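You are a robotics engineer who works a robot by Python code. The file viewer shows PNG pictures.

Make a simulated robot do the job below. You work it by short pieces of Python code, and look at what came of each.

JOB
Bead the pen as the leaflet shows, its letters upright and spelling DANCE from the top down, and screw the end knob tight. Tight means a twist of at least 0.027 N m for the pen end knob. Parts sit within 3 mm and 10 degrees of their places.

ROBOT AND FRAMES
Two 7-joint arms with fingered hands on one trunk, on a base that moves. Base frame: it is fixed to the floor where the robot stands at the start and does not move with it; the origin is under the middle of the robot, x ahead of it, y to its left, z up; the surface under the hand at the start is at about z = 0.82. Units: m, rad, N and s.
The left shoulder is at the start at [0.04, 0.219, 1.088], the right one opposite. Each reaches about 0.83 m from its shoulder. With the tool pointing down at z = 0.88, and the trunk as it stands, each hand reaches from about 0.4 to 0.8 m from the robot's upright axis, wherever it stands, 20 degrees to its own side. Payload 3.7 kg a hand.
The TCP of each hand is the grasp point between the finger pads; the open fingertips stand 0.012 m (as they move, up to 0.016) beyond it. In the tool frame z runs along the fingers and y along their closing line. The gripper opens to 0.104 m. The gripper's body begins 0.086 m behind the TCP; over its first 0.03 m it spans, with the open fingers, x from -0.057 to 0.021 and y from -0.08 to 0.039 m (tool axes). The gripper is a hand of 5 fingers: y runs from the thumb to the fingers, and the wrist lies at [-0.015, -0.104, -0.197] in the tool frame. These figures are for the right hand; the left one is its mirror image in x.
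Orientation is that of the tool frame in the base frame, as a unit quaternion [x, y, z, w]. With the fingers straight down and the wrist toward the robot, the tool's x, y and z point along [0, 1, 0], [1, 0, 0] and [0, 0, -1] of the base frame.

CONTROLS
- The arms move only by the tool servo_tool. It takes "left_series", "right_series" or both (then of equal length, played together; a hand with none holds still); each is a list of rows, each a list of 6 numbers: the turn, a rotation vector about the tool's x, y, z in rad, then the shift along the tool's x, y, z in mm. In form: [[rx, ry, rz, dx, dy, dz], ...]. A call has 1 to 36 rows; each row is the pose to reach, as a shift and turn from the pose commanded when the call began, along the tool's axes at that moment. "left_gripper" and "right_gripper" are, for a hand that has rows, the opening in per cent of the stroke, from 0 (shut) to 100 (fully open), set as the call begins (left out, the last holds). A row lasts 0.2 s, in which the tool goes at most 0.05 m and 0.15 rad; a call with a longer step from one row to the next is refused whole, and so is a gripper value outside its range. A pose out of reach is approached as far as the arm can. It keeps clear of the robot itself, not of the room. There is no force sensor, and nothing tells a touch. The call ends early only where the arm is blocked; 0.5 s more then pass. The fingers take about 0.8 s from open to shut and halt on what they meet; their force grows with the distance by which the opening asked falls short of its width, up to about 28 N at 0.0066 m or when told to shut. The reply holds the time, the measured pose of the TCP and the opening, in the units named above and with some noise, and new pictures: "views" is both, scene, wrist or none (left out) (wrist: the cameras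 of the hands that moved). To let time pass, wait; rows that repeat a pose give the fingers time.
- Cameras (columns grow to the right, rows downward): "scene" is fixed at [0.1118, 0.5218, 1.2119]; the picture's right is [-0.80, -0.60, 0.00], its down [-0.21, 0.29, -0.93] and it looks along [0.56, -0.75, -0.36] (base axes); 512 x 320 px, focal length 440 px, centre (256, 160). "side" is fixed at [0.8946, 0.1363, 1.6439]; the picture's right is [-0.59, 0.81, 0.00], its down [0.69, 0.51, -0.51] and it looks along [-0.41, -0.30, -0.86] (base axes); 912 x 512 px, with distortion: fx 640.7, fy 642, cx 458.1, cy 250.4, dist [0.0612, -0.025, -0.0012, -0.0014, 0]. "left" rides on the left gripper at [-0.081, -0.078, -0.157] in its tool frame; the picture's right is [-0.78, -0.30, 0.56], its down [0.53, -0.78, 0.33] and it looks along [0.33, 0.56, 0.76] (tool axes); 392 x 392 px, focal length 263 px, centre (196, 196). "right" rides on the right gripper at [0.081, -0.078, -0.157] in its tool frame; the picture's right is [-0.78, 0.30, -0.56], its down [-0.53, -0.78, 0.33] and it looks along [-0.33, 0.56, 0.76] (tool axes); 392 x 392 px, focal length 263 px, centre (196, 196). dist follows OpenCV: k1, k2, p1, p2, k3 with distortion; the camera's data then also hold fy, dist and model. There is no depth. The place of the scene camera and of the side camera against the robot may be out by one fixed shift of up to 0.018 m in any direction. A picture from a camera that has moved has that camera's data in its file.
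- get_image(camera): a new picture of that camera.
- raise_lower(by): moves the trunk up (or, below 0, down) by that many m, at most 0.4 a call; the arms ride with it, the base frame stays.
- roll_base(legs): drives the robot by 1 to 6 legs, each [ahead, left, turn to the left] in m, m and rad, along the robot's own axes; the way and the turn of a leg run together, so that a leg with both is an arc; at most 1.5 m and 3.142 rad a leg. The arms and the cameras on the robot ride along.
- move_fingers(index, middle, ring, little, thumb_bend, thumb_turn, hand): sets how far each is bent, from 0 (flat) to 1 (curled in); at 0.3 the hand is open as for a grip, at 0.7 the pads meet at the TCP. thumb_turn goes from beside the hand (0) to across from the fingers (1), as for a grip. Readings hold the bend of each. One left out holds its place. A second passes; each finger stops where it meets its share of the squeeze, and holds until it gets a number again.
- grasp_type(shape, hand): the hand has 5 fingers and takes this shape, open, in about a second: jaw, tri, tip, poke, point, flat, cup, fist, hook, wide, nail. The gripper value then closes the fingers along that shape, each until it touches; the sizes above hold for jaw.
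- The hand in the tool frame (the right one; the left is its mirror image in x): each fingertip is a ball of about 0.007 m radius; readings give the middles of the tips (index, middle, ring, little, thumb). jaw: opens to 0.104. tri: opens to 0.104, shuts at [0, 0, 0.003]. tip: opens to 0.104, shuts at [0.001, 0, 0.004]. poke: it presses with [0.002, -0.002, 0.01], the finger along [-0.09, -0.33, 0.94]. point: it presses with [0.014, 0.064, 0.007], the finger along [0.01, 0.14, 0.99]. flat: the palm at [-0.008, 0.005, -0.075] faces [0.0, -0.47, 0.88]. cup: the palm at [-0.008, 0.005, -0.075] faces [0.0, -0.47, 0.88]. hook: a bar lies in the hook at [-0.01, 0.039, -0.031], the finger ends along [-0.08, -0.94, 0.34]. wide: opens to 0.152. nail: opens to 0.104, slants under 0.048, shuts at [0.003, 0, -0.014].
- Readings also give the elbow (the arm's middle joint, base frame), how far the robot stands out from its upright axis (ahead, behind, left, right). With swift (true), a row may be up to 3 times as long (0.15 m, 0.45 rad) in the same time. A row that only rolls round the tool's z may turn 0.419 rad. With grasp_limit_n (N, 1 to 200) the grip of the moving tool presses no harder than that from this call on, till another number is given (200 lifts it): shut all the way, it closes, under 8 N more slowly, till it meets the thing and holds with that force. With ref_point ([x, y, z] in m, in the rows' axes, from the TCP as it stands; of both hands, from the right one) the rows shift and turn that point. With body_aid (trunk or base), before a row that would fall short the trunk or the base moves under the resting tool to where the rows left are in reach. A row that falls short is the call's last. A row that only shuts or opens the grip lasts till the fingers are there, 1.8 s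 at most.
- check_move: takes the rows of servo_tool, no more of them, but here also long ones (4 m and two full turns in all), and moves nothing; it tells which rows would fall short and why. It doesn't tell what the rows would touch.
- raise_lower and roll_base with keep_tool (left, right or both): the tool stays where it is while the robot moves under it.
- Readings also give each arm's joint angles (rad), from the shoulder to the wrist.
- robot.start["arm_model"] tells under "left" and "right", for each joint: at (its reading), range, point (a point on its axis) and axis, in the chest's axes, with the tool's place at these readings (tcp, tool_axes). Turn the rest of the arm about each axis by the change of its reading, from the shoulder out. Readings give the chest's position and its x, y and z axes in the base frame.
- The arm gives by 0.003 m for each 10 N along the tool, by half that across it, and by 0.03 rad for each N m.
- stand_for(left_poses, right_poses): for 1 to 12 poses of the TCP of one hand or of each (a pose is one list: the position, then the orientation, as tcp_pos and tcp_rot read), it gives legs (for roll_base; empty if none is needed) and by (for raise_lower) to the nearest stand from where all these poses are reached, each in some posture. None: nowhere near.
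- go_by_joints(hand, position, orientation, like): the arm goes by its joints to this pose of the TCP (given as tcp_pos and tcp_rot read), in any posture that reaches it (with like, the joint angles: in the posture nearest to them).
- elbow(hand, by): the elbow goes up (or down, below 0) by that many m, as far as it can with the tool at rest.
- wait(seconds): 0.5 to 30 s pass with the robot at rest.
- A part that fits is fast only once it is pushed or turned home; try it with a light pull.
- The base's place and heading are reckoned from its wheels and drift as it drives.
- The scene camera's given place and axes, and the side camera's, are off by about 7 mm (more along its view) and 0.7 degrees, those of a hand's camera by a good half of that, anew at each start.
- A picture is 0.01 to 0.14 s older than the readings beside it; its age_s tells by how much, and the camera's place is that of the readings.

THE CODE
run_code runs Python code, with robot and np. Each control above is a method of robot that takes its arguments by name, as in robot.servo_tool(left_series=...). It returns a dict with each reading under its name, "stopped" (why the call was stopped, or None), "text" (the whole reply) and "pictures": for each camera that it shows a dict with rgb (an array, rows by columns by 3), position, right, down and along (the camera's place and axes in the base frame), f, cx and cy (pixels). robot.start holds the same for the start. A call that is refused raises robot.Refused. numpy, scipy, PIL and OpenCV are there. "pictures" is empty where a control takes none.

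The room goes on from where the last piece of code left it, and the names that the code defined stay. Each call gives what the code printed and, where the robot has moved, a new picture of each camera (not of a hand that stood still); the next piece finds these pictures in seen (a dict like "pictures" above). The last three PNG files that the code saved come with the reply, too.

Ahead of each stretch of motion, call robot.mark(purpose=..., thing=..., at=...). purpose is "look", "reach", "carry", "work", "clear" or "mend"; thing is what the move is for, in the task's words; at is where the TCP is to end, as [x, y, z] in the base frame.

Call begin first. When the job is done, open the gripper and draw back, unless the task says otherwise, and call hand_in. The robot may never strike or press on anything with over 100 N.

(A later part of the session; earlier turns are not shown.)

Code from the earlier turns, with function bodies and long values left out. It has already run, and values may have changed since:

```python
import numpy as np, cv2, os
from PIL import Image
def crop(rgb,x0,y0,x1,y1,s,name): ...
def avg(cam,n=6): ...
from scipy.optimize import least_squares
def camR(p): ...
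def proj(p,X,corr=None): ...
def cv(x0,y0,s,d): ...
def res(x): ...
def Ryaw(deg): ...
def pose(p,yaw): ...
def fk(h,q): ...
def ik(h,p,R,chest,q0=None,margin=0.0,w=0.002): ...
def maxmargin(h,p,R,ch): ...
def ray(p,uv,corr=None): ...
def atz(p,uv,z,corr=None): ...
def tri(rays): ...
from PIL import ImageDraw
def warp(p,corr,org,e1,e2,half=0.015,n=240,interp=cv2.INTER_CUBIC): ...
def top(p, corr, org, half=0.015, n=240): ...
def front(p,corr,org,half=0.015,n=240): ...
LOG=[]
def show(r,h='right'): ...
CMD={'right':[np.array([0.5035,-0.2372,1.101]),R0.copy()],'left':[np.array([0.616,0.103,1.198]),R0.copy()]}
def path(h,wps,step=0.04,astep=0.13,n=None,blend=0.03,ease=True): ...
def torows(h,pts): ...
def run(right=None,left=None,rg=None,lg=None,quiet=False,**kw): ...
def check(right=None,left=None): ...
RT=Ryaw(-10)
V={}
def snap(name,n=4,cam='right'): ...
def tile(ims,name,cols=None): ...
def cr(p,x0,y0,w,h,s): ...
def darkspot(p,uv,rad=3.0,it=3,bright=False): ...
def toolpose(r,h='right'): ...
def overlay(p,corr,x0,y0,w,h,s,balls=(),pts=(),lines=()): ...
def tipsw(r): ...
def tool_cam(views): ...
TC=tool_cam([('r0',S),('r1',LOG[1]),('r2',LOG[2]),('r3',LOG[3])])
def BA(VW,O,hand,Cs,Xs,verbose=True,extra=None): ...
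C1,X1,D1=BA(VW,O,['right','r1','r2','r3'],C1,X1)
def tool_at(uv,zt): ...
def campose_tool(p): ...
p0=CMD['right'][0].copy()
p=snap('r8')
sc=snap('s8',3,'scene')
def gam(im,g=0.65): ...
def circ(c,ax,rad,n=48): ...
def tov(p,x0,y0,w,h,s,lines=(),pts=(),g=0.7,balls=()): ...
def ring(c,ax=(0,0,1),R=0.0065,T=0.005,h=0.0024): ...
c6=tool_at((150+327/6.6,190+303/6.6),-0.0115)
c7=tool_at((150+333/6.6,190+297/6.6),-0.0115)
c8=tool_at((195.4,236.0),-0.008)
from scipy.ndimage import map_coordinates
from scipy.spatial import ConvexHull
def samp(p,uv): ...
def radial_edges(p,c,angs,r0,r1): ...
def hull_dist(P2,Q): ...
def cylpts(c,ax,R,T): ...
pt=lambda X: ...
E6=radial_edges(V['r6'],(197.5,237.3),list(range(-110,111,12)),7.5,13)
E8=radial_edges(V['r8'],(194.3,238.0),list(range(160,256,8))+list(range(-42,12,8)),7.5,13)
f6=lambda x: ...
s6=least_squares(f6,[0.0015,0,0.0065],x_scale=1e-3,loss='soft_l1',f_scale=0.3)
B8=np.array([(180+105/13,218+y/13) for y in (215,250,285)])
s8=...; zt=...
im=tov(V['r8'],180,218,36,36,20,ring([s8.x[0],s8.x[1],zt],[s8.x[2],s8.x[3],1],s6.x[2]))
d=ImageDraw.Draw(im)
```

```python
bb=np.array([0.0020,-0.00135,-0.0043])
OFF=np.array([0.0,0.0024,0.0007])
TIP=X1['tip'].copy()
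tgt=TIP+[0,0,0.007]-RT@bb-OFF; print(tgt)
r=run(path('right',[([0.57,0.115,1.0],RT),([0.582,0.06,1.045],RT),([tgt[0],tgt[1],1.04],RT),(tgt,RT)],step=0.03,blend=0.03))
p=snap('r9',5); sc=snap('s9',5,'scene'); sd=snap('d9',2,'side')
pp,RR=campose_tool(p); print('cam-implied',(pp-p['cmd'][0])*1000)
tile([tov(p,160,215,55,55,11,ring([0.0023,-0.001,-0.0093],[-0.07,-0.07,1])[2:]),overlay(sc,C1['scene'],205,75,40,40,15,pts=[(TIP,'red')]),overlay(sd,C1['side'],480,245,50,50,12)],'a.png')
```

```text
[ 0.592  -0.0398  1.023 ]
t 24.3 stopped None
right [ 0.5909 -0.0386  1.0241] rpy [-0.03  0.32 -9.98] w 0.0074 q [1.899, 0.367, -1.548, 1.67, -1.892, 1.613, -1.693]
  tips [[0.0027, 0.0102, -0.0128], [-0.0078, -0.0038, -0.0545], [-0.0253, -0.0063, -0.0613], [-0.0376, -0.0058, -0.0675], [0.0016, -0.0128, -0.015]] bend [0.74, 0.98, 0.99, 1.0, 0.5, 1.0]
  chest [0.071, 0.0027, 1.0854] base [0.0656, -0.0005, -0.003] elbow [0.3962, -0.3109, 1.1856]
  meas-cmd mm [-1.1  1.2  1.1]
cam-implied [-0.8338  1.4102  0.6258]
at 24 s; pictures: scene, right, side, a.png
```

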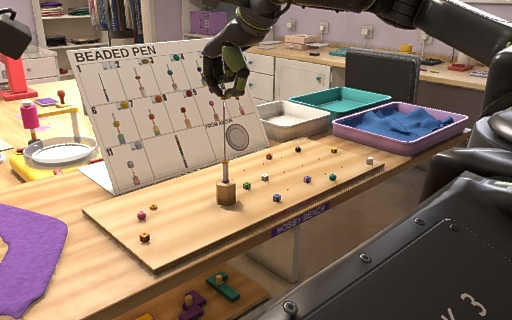

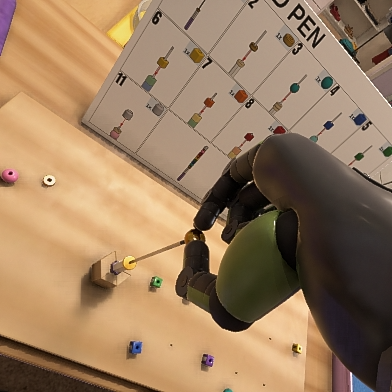

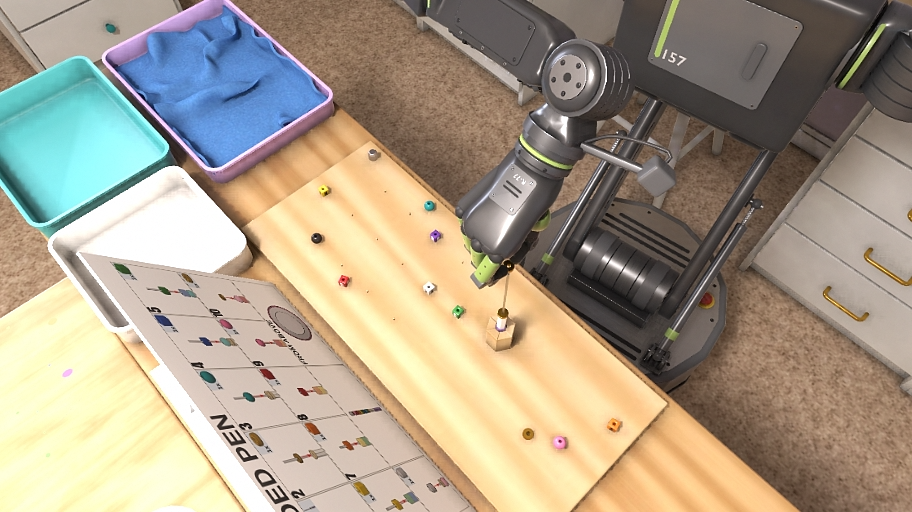

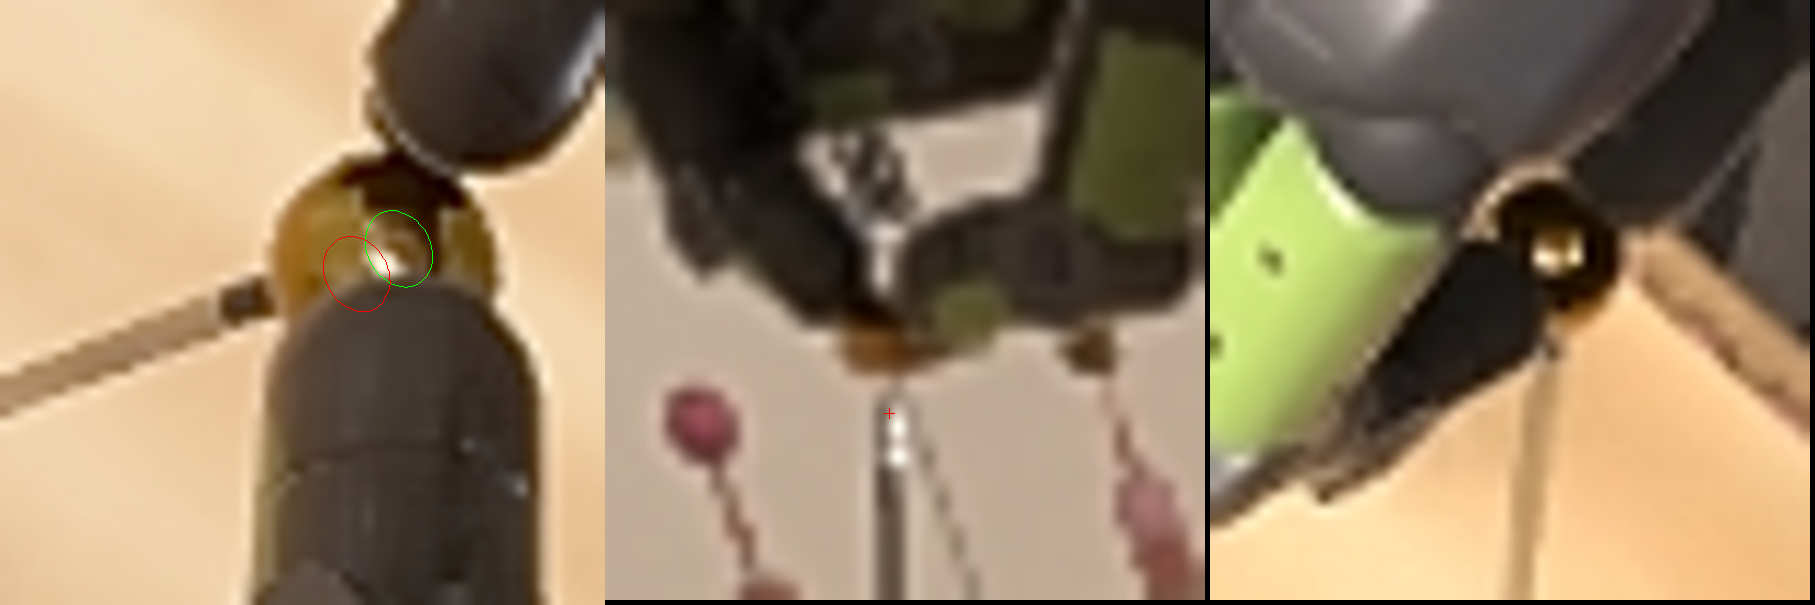

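```python
def rodline(p,corr,z0,z1,hw=4.5,n=30,xy=None):
    xy=TIP[:2] if xy is None else xy
    a=proj(p,np.r_[xy,z0],corr); b=proj(p,np.r_[xy,z1],corr)
    for it in range(3):
        d=(b-a)/np.linalg.norm(b-a); nn=np.array([-d[1],d[0]]); T=np.linspace(0,1,n); offs=[]
        w=hw+(1.5 if it==0 else 0)
        for t in T:
            c=a+(b-a)*t; ss=np.linspace(-w,w,41); v=samp(p,c+ss[:,None]*nn)
            bg=v[:3].mean(0)+(v[-3:].mean(0)-v[:3].mean(0))*np.linspace(0,1,41)[:,None]
            k=(bg-v)@np.array([0.6,0.4,0.0]); k=np.clip(k-0.25*k.max(),0,None)
            offs.append((k*ss).sum()/max(k.sum(),1e-6))
        offs=np.array(offs); f=least_squares(lambda x:x[0]+x[1]*T-offs,[0,0],loss='cauchy',f_scale=0.15)
        a,b=a+nn*f.x[0],b+nn*(f.x[0]+f.x[1])
    d=(b-a)/np.linalg.norm(b-a)
    return a,b,np.array([-d[1],d[0]]),np.median(np.abs(f.fun))
def lat_eq(p,corr,line,uv,z):
    """row J (px per m of xy) and signed px offset of uv from the rod line"""
    a,b,nn,_=line; X=np.r_[TIP[:2],z]; u0=proj(p,X,corr)
    J=np.array([(proj(p,X+e*1e-3,corr)-u0)@nn*1000 for e in np.eye(3)[:2]])
    return J,(np.array(uv)-b)@nn
def drawline(im,line,x0,y0,s,pts=()):
    im=Image.fromarray(np.array(im)); d=ImageDraw.Draw(im); a,b,_,_=line
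    d.line([tuple((a-[x0,y0])*s),tuple((a+(b-a)*2.5-[x0,y0])*s)],fill='cyan')
    for u in pts:
        q=(np.array(u)-[x0,y0])*s; d.line([(q[0]-6,q[1]),(q[0]+6,q[1])],fill='red'); d.line([(q[0],q[1]-6),(q[0],q[1]+6)],fill='red')
    return im
def fitcircle(E):
    s=least_squares(lambda x:np.linalg.norm(E-x[:2],axis=1)-x[2],np.r_[E.mean(0),6],loss='soft_l1',f_scale=0.2); return s.x,np.abs(s.fun).mean()
Lh=rodline(V['r9'],C1['right'],0.945,1.008); Ld=rodline(V['d9'],C1['side'],0.935,1.008,hw=3.5); Ls=rodline(V['s9'],C1['scene'],0.93,1.005,hw=3)
print(Lh,Ld,Ls)
E9=radial_edges(V['r9'],(195,238.0),list(range(165,256,8))+list(range(-42,12,8)),7.5,13)
def f9(x): return np.r_[hull_dist(pt(cylpts([x[0],x[1],-0.0093],[x[2],x[3],1],0.0067,0.005)),E9),(x[2:]+0.07)*5]
s9=least_squares(f9,[0.002,0,0,0],x_scale=[1e-3,1e-3,.1,.1]); print(s9.x[:2]*1000,np.degrees(s9.x[2:]),np.round(s9.fun,1))
mid=np.r_[s9.x[:2],-0.0093]+0.0025*np.r_[s9.x[2:],1]; uvh=pt(mid); print(uvh)
uvd=(480+(1558-1210)/12,245+255/12); uvs=(205+(885-605)/15,75+350/15)
eq=[lat_eq(V['r9'],C1['right'],Lh,uvh,1.03),lat_eq(V['d9'],C1['side'],Ld,uvd,1.03),lat_eq(V['s9'],C1['scene'],Ls,uvs,1.03)]
for J,e in eq: print(J/np.linalg.norm(J),e,'mm',e/np.linalg.norm(J)*1000)
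tile([drawline(cr(V['r9'],165,215,50,50,12),Lh,165,215,12,[uvh]),drawline(cr(V['d9'],494,254,30,30,20),Ld,494,254,20,[uvd]),drawline(cr(V['s9'],209,88,30,30,20),Ls,209,88,20,[uvs])],'a.png')
```

```text
(array([142.4591, 257.8695]), array([176.9525, 244.7253]), array([0.3561, 0.9345]), np.float64(0.08993253722679567)) (array([504.059 , 305.4503]), array([507.7374, 276.9793]), array([0.9918, 0.1281]), np.float64(0.10612244063447113)) (array([224.8127, 152.4018]), array([224.0235, 111.672 ]), array([ 0.9998, -0.0194]), np.float64(0.06539766712483863))
[ 1.9455 -1.0911] [-6.3503 -2.6185] [ 0.5 -0.1  0.  -0.4 -0.  -0.1 -0.   0.1  0.1  0.   0.1 -0.1 -0.   0.1  0.  -0.1  0.1 -0.  -0.1 -0.2  0.1]
[194.8556 239.1328]
[-0.8082 -0.5889] 1.1490995786735785 mm 0.7692955826575477
[-0.4647  0.8855] -0.12259384340491228 mm -0.13364177023258836
[-0.7541 -0.6567] -0.09834175495630466 mm -0.16692128979033982
at 24 s; pictures: a.png
```

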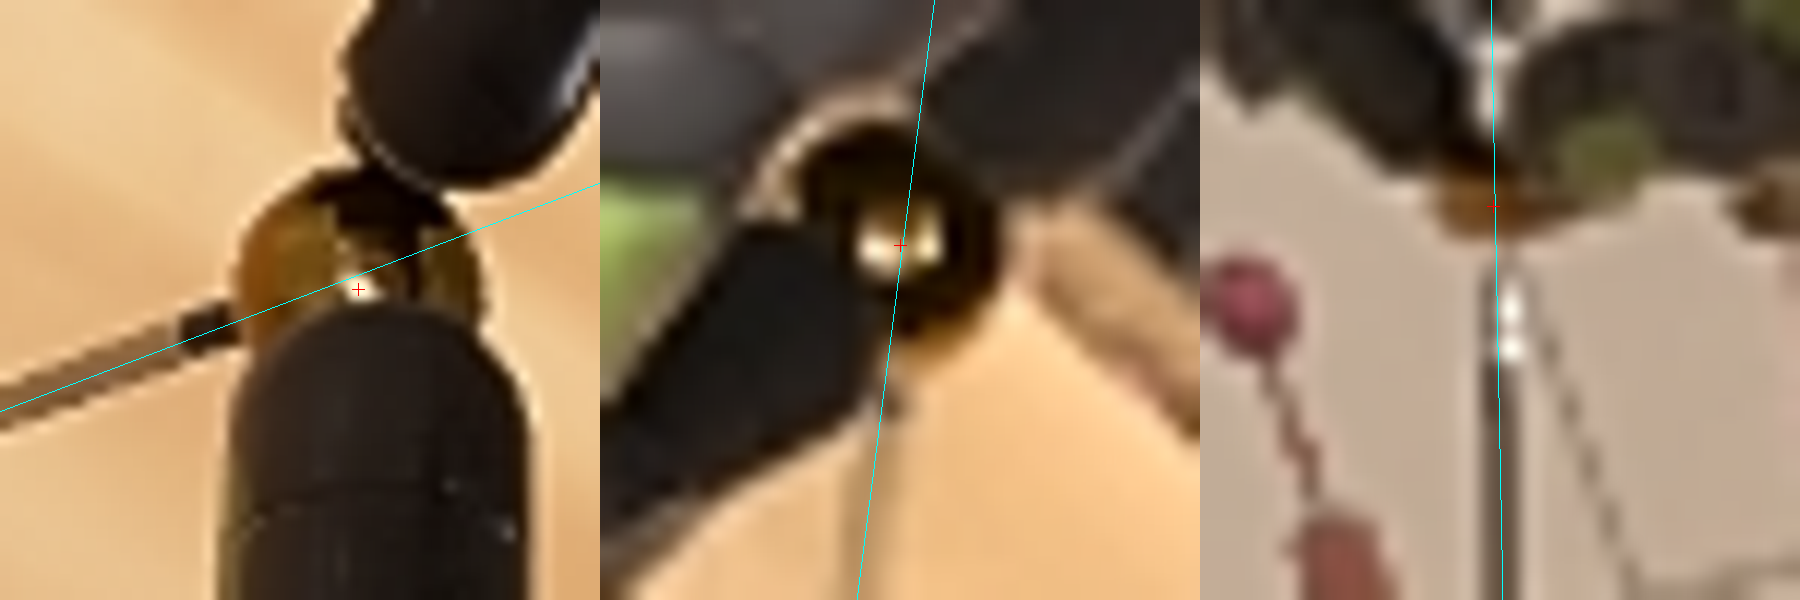

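```python
def side_ring(p,E,z,R,T):
    f=lambda x:hull_dist(proj(p,cylpts([x[0],x[1],z],[0,0,-1],R,T),C1['side'])+np.array([0,x[2]]),E)
    s=least_squares(lambda x:np.r_[f(x),x[2]*0.3],[TIP[0],TIP[1],0],x_scale=[1e-3,1e-3,1],loss='soft_l1',f_scale=0.2)
    return proj(p,np.array([s.x[0],s.x[1],z-T/2]),C1['side'])+[0,s.x[2]],np.round(s.fun,1)
Ed=radial_edges(V['d9'],(508.2,266.3),[-140,-125,-110,-95,-10,5,20,35,50,65],4.5,8.5)
u,f=side_ring(V['d9'],Ed,1.033,0.0067,0.005); print(u,f); J,e=lat_eq(V['d9'],C1['side'],Ld,u,1.03); print(e/np.linalg.norm(J)*1000)
r=run([(CMD['right'][0]+[0.0,0.0012,-0.0015],RT),(CMD['right'][0]+[0.0,0.0012,-0.0025],RT)])
def measure_spacer(tag,zt=-0.0093,ch=(195,238.0),cd=(508.5,267.5),ah=None,ad=None,zw=1.031):
    p=snap('r'+tag,5); sc=snap('s'+tag,4,'scene'); sd=snap('d'+tag,3,'side')
    Lh=rodline(p,C1['right'],0.96,1.008); Ld=rodline(sd,C1['side'],0.95,1.006,hw=3.5); Ls=rodline(sc,C1['scene'],0.95,1.005,hw=3)
    E=radial_edges(p,ch,ah or list(range(175,256,8))+list(range(-42,12,8)),7.5,13)
    s=least_squares(lambda x:np.r_[hull_dist(pt(cylpts([x[0],x[1],zt],[x[2],x[3],1],0.0067,0.005)),E),(x[2:]+0.05)*5],[0.002,0,0,0],x_scale=[1e-3,1e-3,.1,.1],loss='soft_l1',f_scale=0.3)
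    uvh=pt(np.r_[s.x[:2],zt]+0.0035*np.r_[s.x[2:],1]); print('tool',s.x[:2]*1000,np.degrees(s.x[2:]))
    Ed=radial_edges(sd,cd,ad or [-140,-125,-110,-95,-10,5,20,35,50,65],4.5,8.5); uvd,f=side_ring(sd,Ed,zw,0.0067,0.005); print(f)
    eq=[lat_eq(p,C1['right'],Lh,uvh,1.03),lat_eq(sd,C1['side'],Ld,uvd,1.03)]
    d=np.linalg.solve(np.array([e[0] for e in eq]),[e[1] for e in eq]); print('lat mm',[round(e/np.linalg.norm(J)*1000,2) for J,e in eq],'bead-rod',d*1000)
    tile([drawline(cr(p,170,215,45,45,10),Lh,170,215,10,[uvh]),drawline(cr(sd,494,254,30,30,15),Ld,494,254,15,[uvd]),drawline(cr(sc,209,88,30,30,15),Ls,209,88,15)],'a.png')
    return d
d=measure_spacer('10')
```

```text
[507.9643 266.5073] [-0.5 -0.3 -0.1  0.  -0.   0.1  0.  -0.4 -0.2 -0.2  0. ]
-1.217387409086466
t 24.9 stopped None
right [ 0.5922 -0.0387  1.022 ] rpy [-0.03  0.32 -9.98] w 0.0074 q [1.897, 0.363, -1.552, 1.665, -1.894, 1.609, -1.693]
  tips [[0.0027, 0.0102, -0.0128], [-0.0078, -0.0038, -0.0545], [-0.0253, -0.0063, -0.0613], [-0.0376, -0.0058, -0.0675], [0.0016, -0.0128, -0.015]] bend [0.74, 0.98, 0.99, 1.0, 0.5, 1.0]
  chest [0.0709, 0.0027, 1.0854] base [0.0656, -0.0005, -0.003] elbow [0.3973, -0.3122, 1.1829]
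  meas-cmd mm [ 0.2 -0.1  1.5]
tool [ 1.7616 -1.0041] [-3.6787 -3.6772]
[-0.5  0.8 -0.3 -0.3  0.1  0.   0.1 -0.4 -0.3 -0.1  0. ]
lat mm [np.float64(-0.48), np.float64(-0.26)] bead-rod [0.5738 0.0138]
at 25 s; pictures: scene, side, a.png
```

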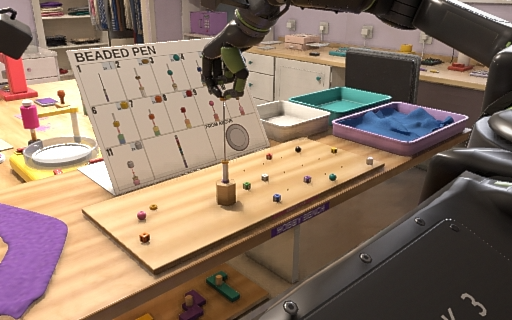

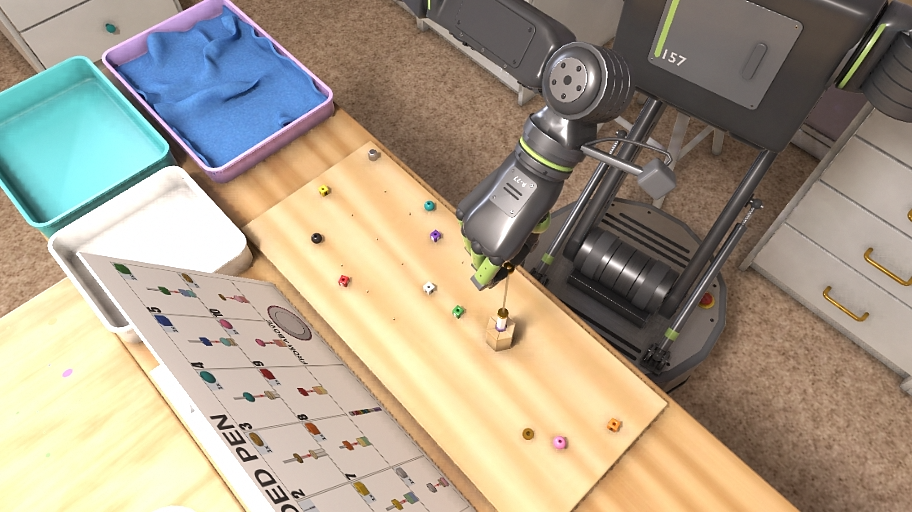

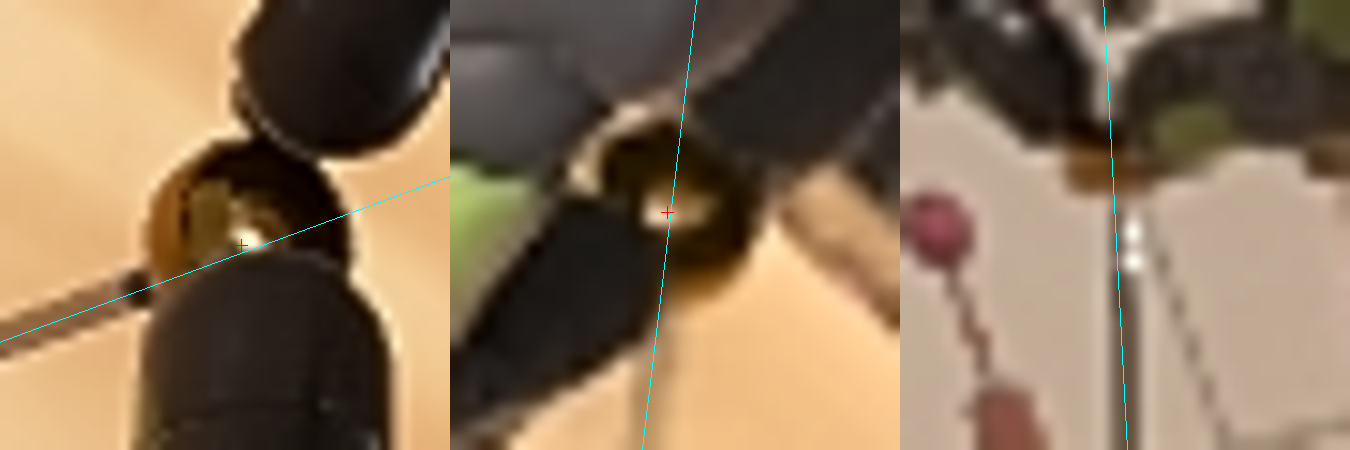

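```python
p0=CMD['right'][0]+[-0.0004,0,0]
r=run([(p0+[0,0,-z],RT) for z in (0.001,0.003,0.005,0.007,0.010)])
def look3(tag,nh=2):
    p=snap('r'+tag,nh); sc=snap('s'+tag,2,'scene'); sd=snap('d'+tag,1,'side')
    tile([gam(cr(p,165,210,60,60,7.5),0.75),gam(cr(sd,488,254,40,40,11.25),0.75),gam(cr(sc,204,85,40,40,11.25),0.75)],'a.png')
look3('11')
```

```text
t 26.2 stopped None
right [ 0.5908 -0.0375  1.0114] rpy [-0.03  0.32 -9.82] w 0.0074 q [1.881, 0.367, -1.56, 1.684, -1.909, 1.6, -1.674]
  tips [[0.0027, 0.0102, -0.0128], [-0.0078, -0.0038, -0.0545], [-0.0253, -0.0063, -0.0613], [-0.0376, -0.0058, -0.0675], [0.0016, -0.0128, -0.015]] bend [0.74, 0.98, 0.99, 1.0, 0.5, 1.0]
  chest [0.0709, 0.0026, 1.0854] base [0.0656, -0.0005, -0.003] elbow [0.3996, -0.312, 1.1816]
  meas-cmd mm [-0.8  1.1  0.9]
at 26 s; pictures: scene, right, side, a.png
```

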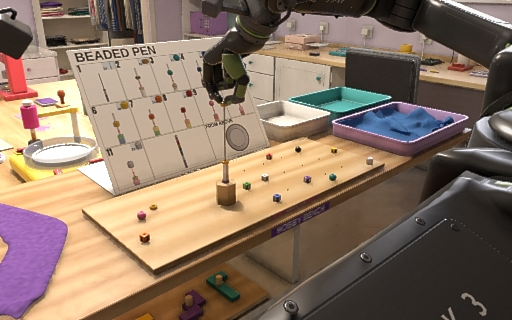

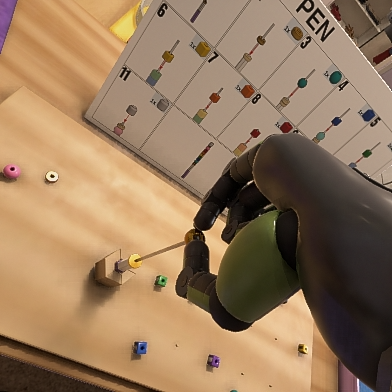

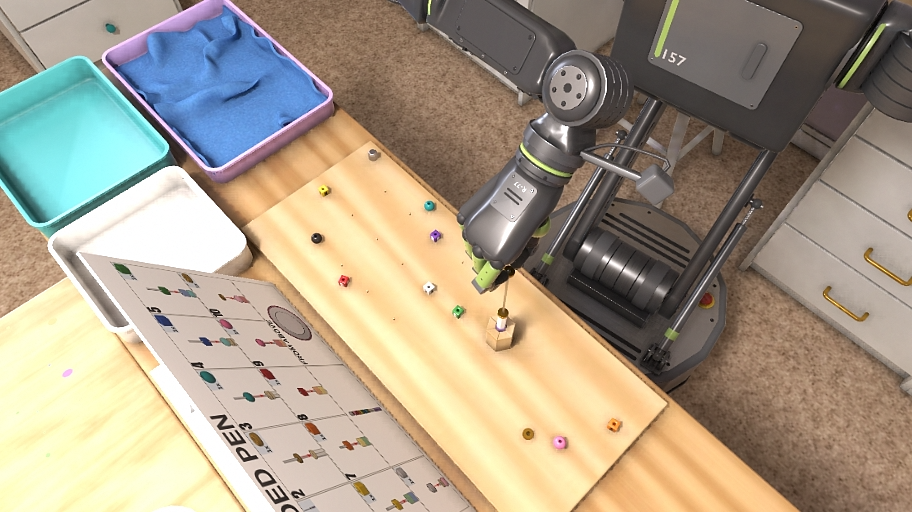

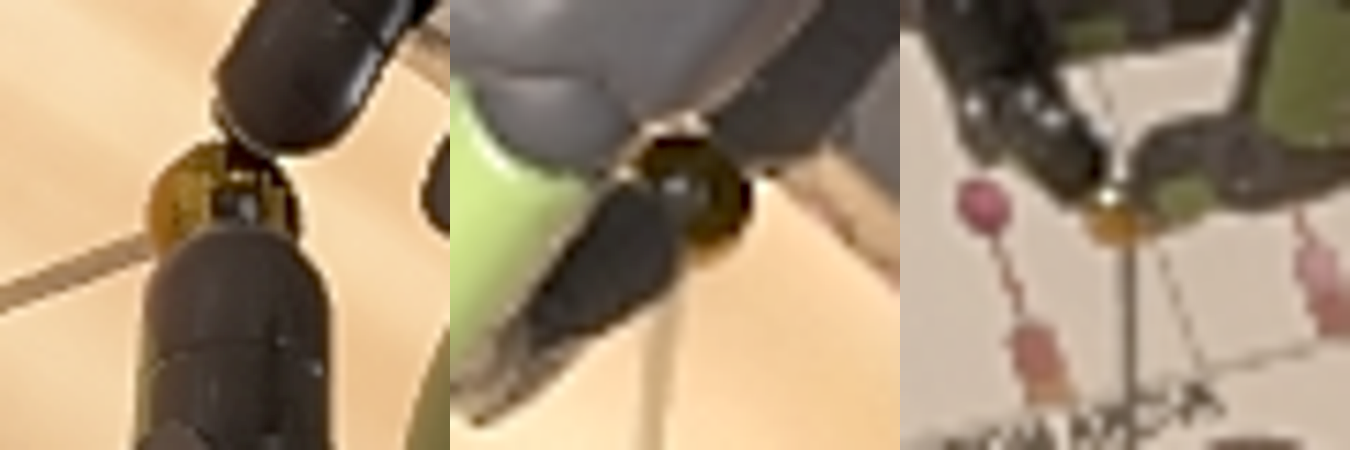

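```python
p0=CMD['right'][0].copy()
r=run([(p0+[0,0,-z],RT) for z in (0.005,0.012,0.017)],quiet=True)
robot.mark(purpose='clear',thing='first gold spacer bead',at=[0.592,-0.0386,1.05])
r=run([(CMD['right'][0],RT)],rg=30)
look3('12')
crop(V['s12']['rgb'],200,75,255,215,6,'b.png')
```

```text
t 28.6 stopped None
right [ 0.5914 -0.0387  0.993 ] rpy [-0.03  0.32 -9.98] w 0.0311 q [1.854, 0.372, -1.58, 1.703, -1.937, 1.581, -1.651]
  tips [[0.0021, 0.0225, -0.0144], [-0.0094, -0.0042, -0.0482], [-0.0252, -0.0067, -0.055], [-0.0372, -0.0075, -0.0629], [0.0022, -0.0245, -0.0145]] bend [0.7, 0.93, 0.96, 0.97, 0.5, 1.0]
  chest [0.0709, 0.0026, 1.0854] base [0.0656, -0.0005, -0.003] elbow [0.3991, -0.3147, 1.1712]
  meas-cmd mm [-0.2 -0.1 -0.5]
at 29 s; pictures: scene, right, side, a.png, b.png
```

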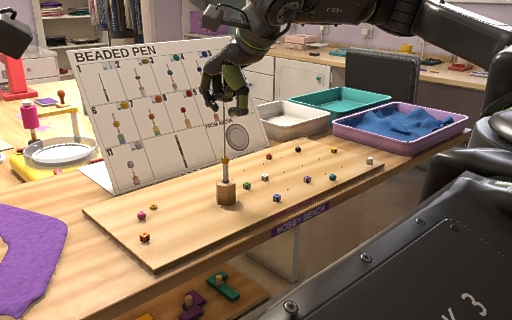

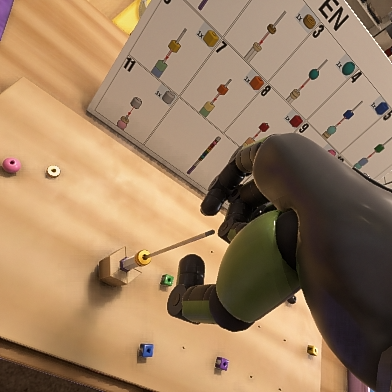

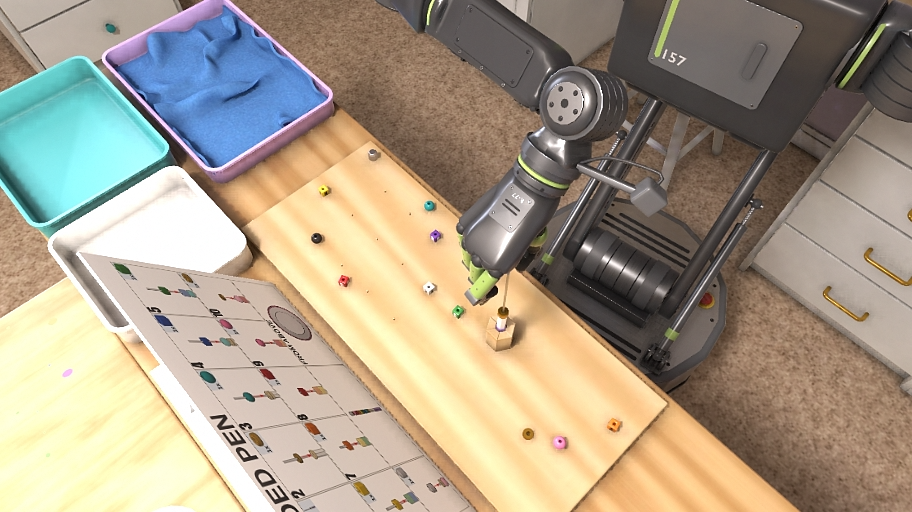

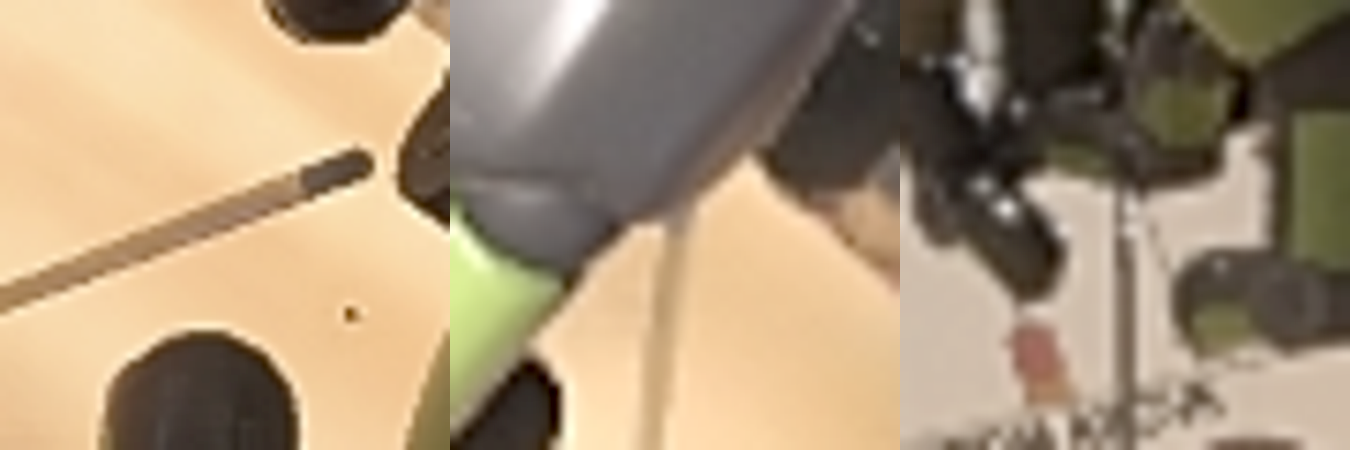

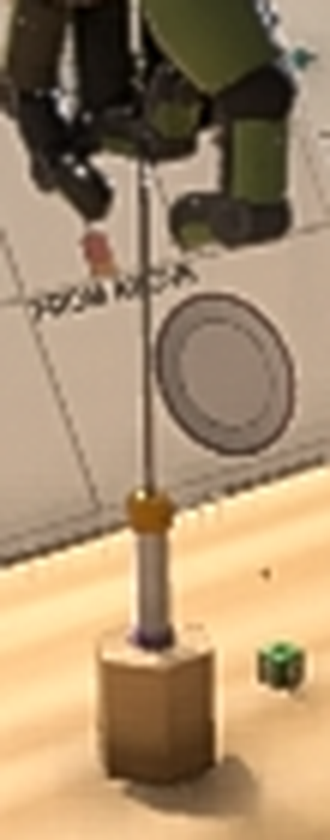

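```python
ALIGN=[('sp2',CMD['right'][0].copy(),bb.copy())]
xt=RT[:,0]
def leave():
    p0=CMD['right'][0]; return [(p0-0.03*xt+[0,0,0.008],RT)]
tg_=np.r_[X1['teal'][:2]-[0,0.0015],0.90]
pr=path('right',leave()+[([0.51,-0.19,0.97],RT),(tg_,RT)],blend=0.04)
c=check(pr+path('right',[(np.r_[tg_[:2],0.846],RT)],n=1)); print(c)
if c.startswith('every row'):
    robot.mark(purpose='reach',thing='teal round bead',at=[float(tg_[0]),float(tg_[1]),0.846])
    r=run(pr)
    r=robot.grasp_type(shape='tip',hand='right'); LOG.append(r)
    p=snap('r13',3)
    r=run(path('right',[(np.r_[tg_[:2],0.868],RT)],n=5),rg=27)
    p=snap('r14',3); sc=snap('s14',2,'scene')
    b=[(X,0.007,'cyan') for X in tipsw(r)]
    tile([overlay(p,C1['right'],140,190,100,100,6,b,[(X1['teal'],'red')]),overlay(sc,C1['scene'],305,140,50,50,12,b,[(X1['teal'],'red')])],'a.png')
```

```text
every row is in reach
right fingertips at the last pose, as now bent (base frame): [[0.501, -0.245, 0.861], [0.473, -0.251, 0.895], [0.467, -0.267, 0.903], [0.465, -0.278, 0.91], [0.455, -0.237, 0.862]]
t 31.4 stopped None
right [ 0.4783 -0.2442  0.9009] rpy [-0.03  0.32 -9.98] w 0.0311 q [1.716, 1.187, -1.684, 2.382, -2.152, 1.429, -1.721]
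  tips [[0.0021, 0.0225, -0.0144], [-0.0094, -0.0042, -0.0482], [-0.0252, -0.0067, -0.055], [-0.0365, -0.0091, -0.062], [0.0022, -0.0245, -0.0145]] bend [0.7, 0.93, 0.95, 0.96, 0.5, 1.0]
  chest [0.0696, 0.0007, 1.0874] base [0.0656, -0.0005, -0.003] elbow [0.2445, -0.5073, 1.1042]
  meas-cmd mm [-0.3 -0.1  0.9]
t 33.8 stopped None
right [ 0.478  -0.2421  0.8682] rpy [-0.01  0.16 -9.98] w 0.0337 q [1.634, 1.178, -1.726, 2.377, -2.265, 1.384, -1.679]
  tips [[-0.0004, 0.0215, 0.0039], [-0.008, -0.0048, -0.0481], [-0.0252, -0.0067, -0.055], [-0.0365, -0.0091, -0.062], [-0.0002, -0.0272, 0.0024]] bend [0.58, 0.93, 0.95, 0.96, 0.55, 1.0]
  chest [0.0695, 0.0006, 1.0874] base [0.0656, -0.0005, -0.003] elbow [0.2462, -0.5079, 1.0929]
  meas-cmd mm [-0.6  2.   0.2]
at 34 s; pictures: scene, right, side, a.png
```

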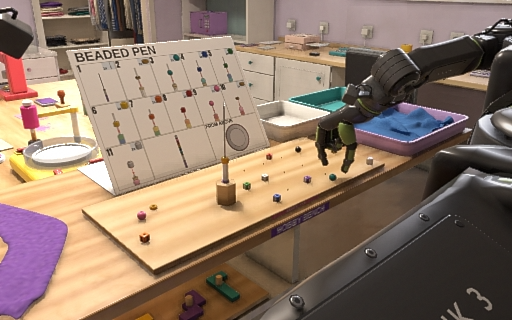

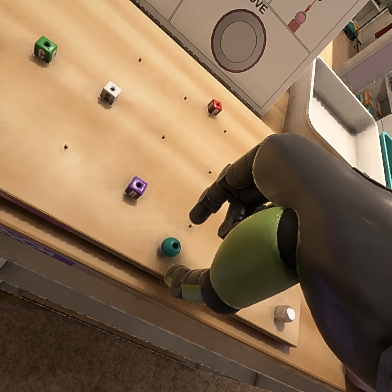

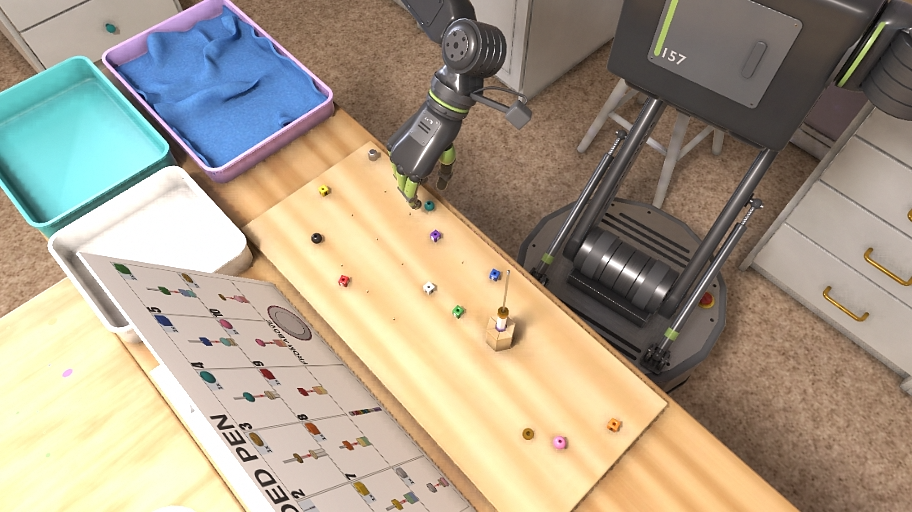

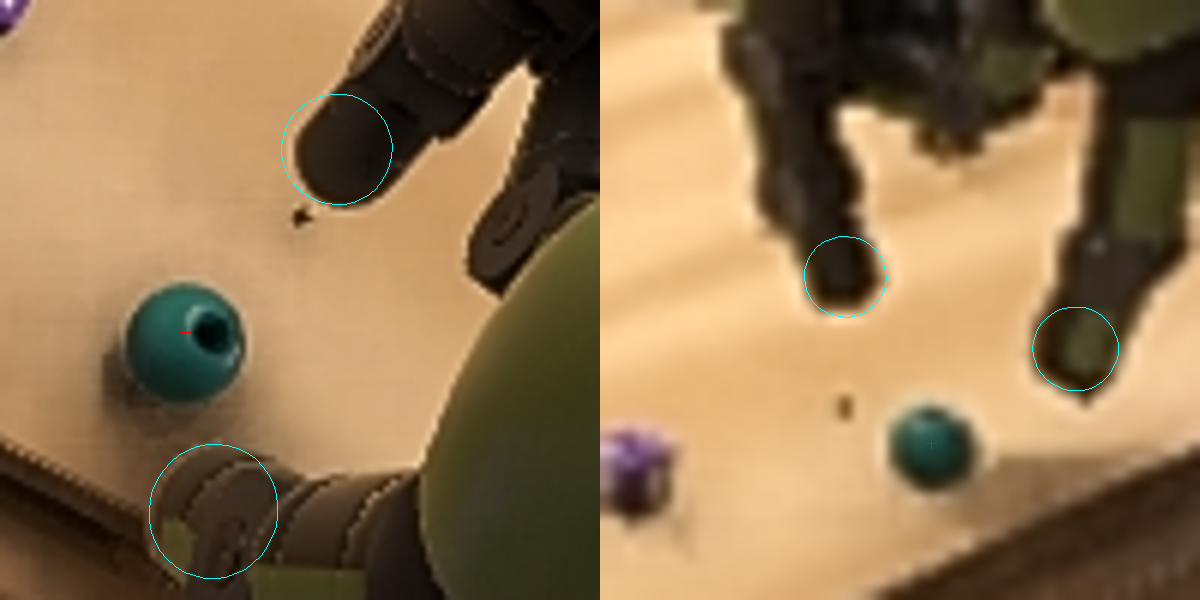

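```python
def tcp_est(p):
    r=p['r']; a=np.array(r['right_tcp_pos']); b,_=campose_tool(p); return (a+b)/2
E=radial_edges(V['r14'],(170.8,247),range(0,360,15),7.5,12.5); c,e=fitcircle(E); print(c,e)
z=(tcp_est(V['r14'])[2]*2+0.8685)/3
o=tool_at(c[:2],z-0.8392); print(o*1000,z,'radius mm',c[2]/263.1*((o-TC['position'])@TC['along'])*1000)
want=np.array([-0.0002,0.0,0])
tgt=CMD['right'][0]+RT@(np.r_[o[:2],0]-want); tgt[2]=0.8448
r=run(path('right',[([tgt[0],tgt[1],0.858],RT),(tgt,RT)],n=4,blend=0.004))
p=snap('r15',3); sc=snap('s15',2,'scene')
b=[(X,0.007,'cyan') for X in tipsw(r)]
tile([overlay(p,C1['right'],155,195,90,90,6,b,[(X1['teal'],'red')]),overlay(sc,C1['scene'],310,150,45,45,12,b,[(X1['teal'],'red')])],'a.png')
def face(p,corr,top_,yaw,k,n=200):
    a=np.radians(yaw+90*k); nn=np.array([np.cos(a),np.sin(a),0]); e1=np.array([-np.sin(a),np.cos(a),0])
    return gam(warp(p,corr,np.array(top_)+nn*0.006-[0,0,0.006],e1,[0,0,-1],0.011,n),0.6)
tile([face(V['r14'],C1['right'],X1['green_t'],-3,2),face(V['r14'],C1['right'],X1['red_t'],22,2),face(V['r14'],C1['right'],X1['white_t'],-15,2),face(V['r14'],C1['right'],X1['purple_t'],-10,2),face(V['r4'],C1['right'],X1['orange_t'],2,2),face(V['r3'],C1['right'],X1['blue_t'],6,1)],'b.png')
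```

```text
[170.9425 247.3133   9.9345] 0.11191420976602595
[ 0.7441  0.8131 29.3597] 0.868559660980562 radius mm 8.008379617443204
t 34.9 stopped None
right [ 0.479  -0.2428  0.8457] rpy [-0.03  0.32 -9.98] w 0.0304 q [1.588, 1.166, -1.782, 2.363, -2.353, 1.344, -1.641]
  tips [[0.0007, 0.0199, 0.0037], [-0.0082, -0.0032, -0.0471], [-0.025, -0.0068, -0.0547], [-0.0356, -0.0084, -0.0612], [0.001, -0.0213, 0.0028]] bend [0.59, 0.93, 0.95, 0.96, 0.58, 1.0]
  chest [0.0701, 0.0014, 1.0891] base [0.0656, -0.0005, -0.003] elbow [0.2536, -0.5015, 1.0861]
  meas-cmd mm [-0.5  0.5  0.9]
at 35 s; pictures: scene, right, side, a.png, b.png
```

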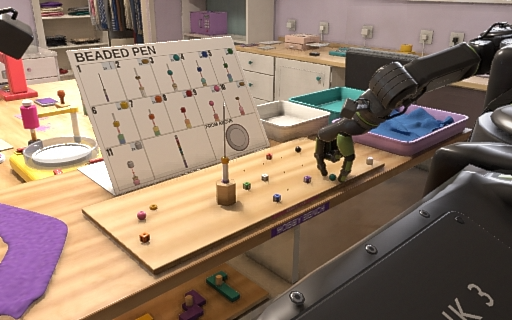

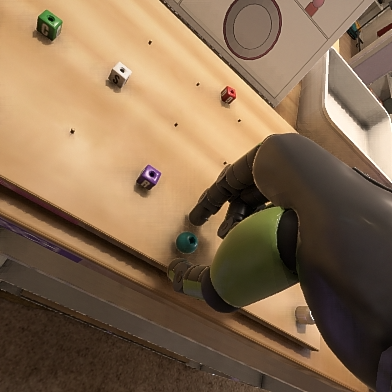

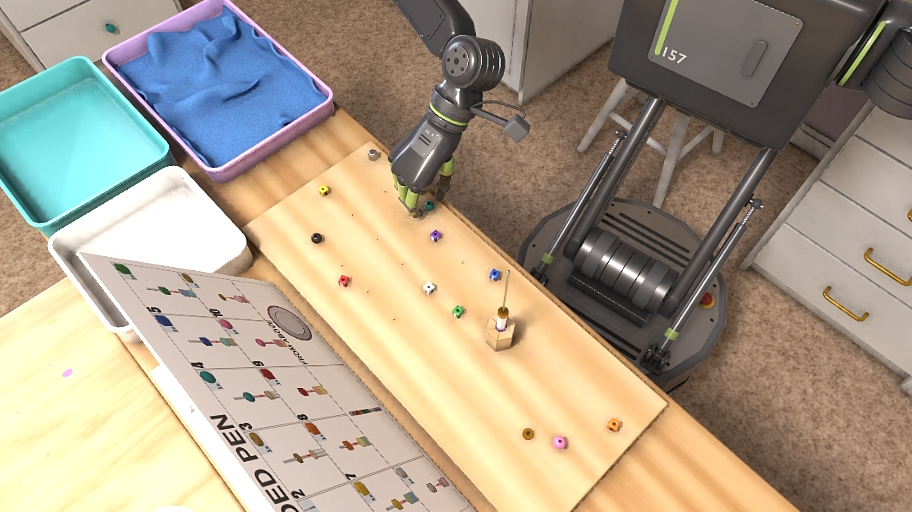

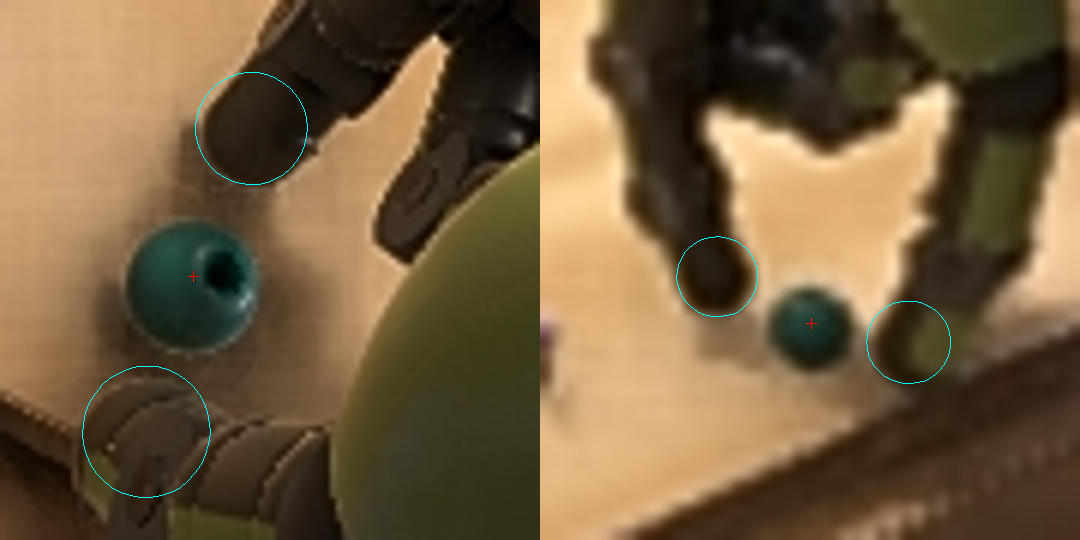

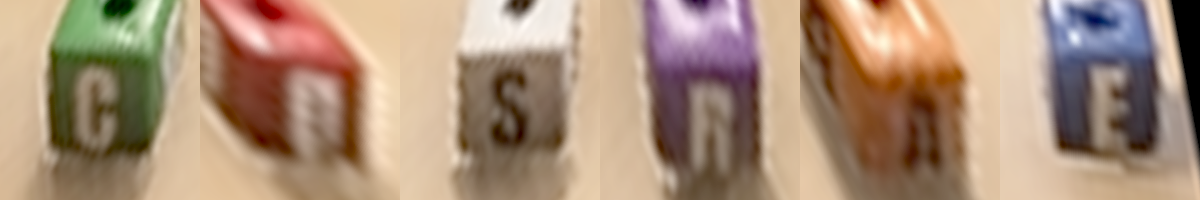

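```python
p0=CMD['right'][0].copy()
r=run([(p0,RT)],rg=0,grasp_limit_n=6)
p16=snap('r16',2)
robot.mark(purpose='carry',thing='teal round bead onto the pen rod',at=[0.591,-0.035,1.0])
r=run([(p0+[0,0,z],RT) for z in (0.003,0.008,0.016,0.028)])
p=snap('r17',3)
tile([tov(V['r15'],168,220,45,45,10),tov(p16,168,220,45,45,10),tov(p,168,220,45,45,10)],'a.png')
```

```text
t 36.6 stopped None
right [ 0.4792 -0.2423  0.8461] rpy [-0.01  0.16 -9.98] w 0.0116 q [1.59, 1.166, -1.78, 2.363, -2.351, 1.344, -1.641]
  tips [[0.0002, 0.0109, 0.004], [-0.008, -0.0034, -0.0512], [-0.0255, -0.0066, -0.0598], [-0.0362, -0.0067, -0.0658], [0.0001, -0.0139, 0.003]] bend [0.67, 0.96, 0.98, 0.99, 0.65, 1.0]
  chest [0.07, 0.0014, 1.0891] base [0.0656, -0.0005, -0.003] elbow [0.2536, -0.5015, 1.0861]
  meas-cmd mm [-0.3  1.   1.3]
t 37.9 stopped None
right [ 0.4796 -0.2413  0.8737] rpy [-0.03  0.32 -9.98] w 0.0111 q [1.649, 1.171, -1.728, 2.375, -2.25, 1.391, -1.679]
  tips [[0.0002, 0.0109, 0.004], [-0.0078, -0.0021, -0.0578], [-0.0247, -0.0042, -0.0661], [-0.0366, -0.0054, -0.0698], [0.0001, -0.0139, 0.003]] bend [0.67, 1.0, 1.0, 1.0, 0.65, 1.0]
  chest [0.07, 0.0014, 1.0891] base [0.0656, -0.0005, -0.003] elbow [0.251, -0.5001, 1.0951]
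  meas-cmd mm [0.1 2.  0.9]
at 38 s; pictures: scene, right, side, a.png
```

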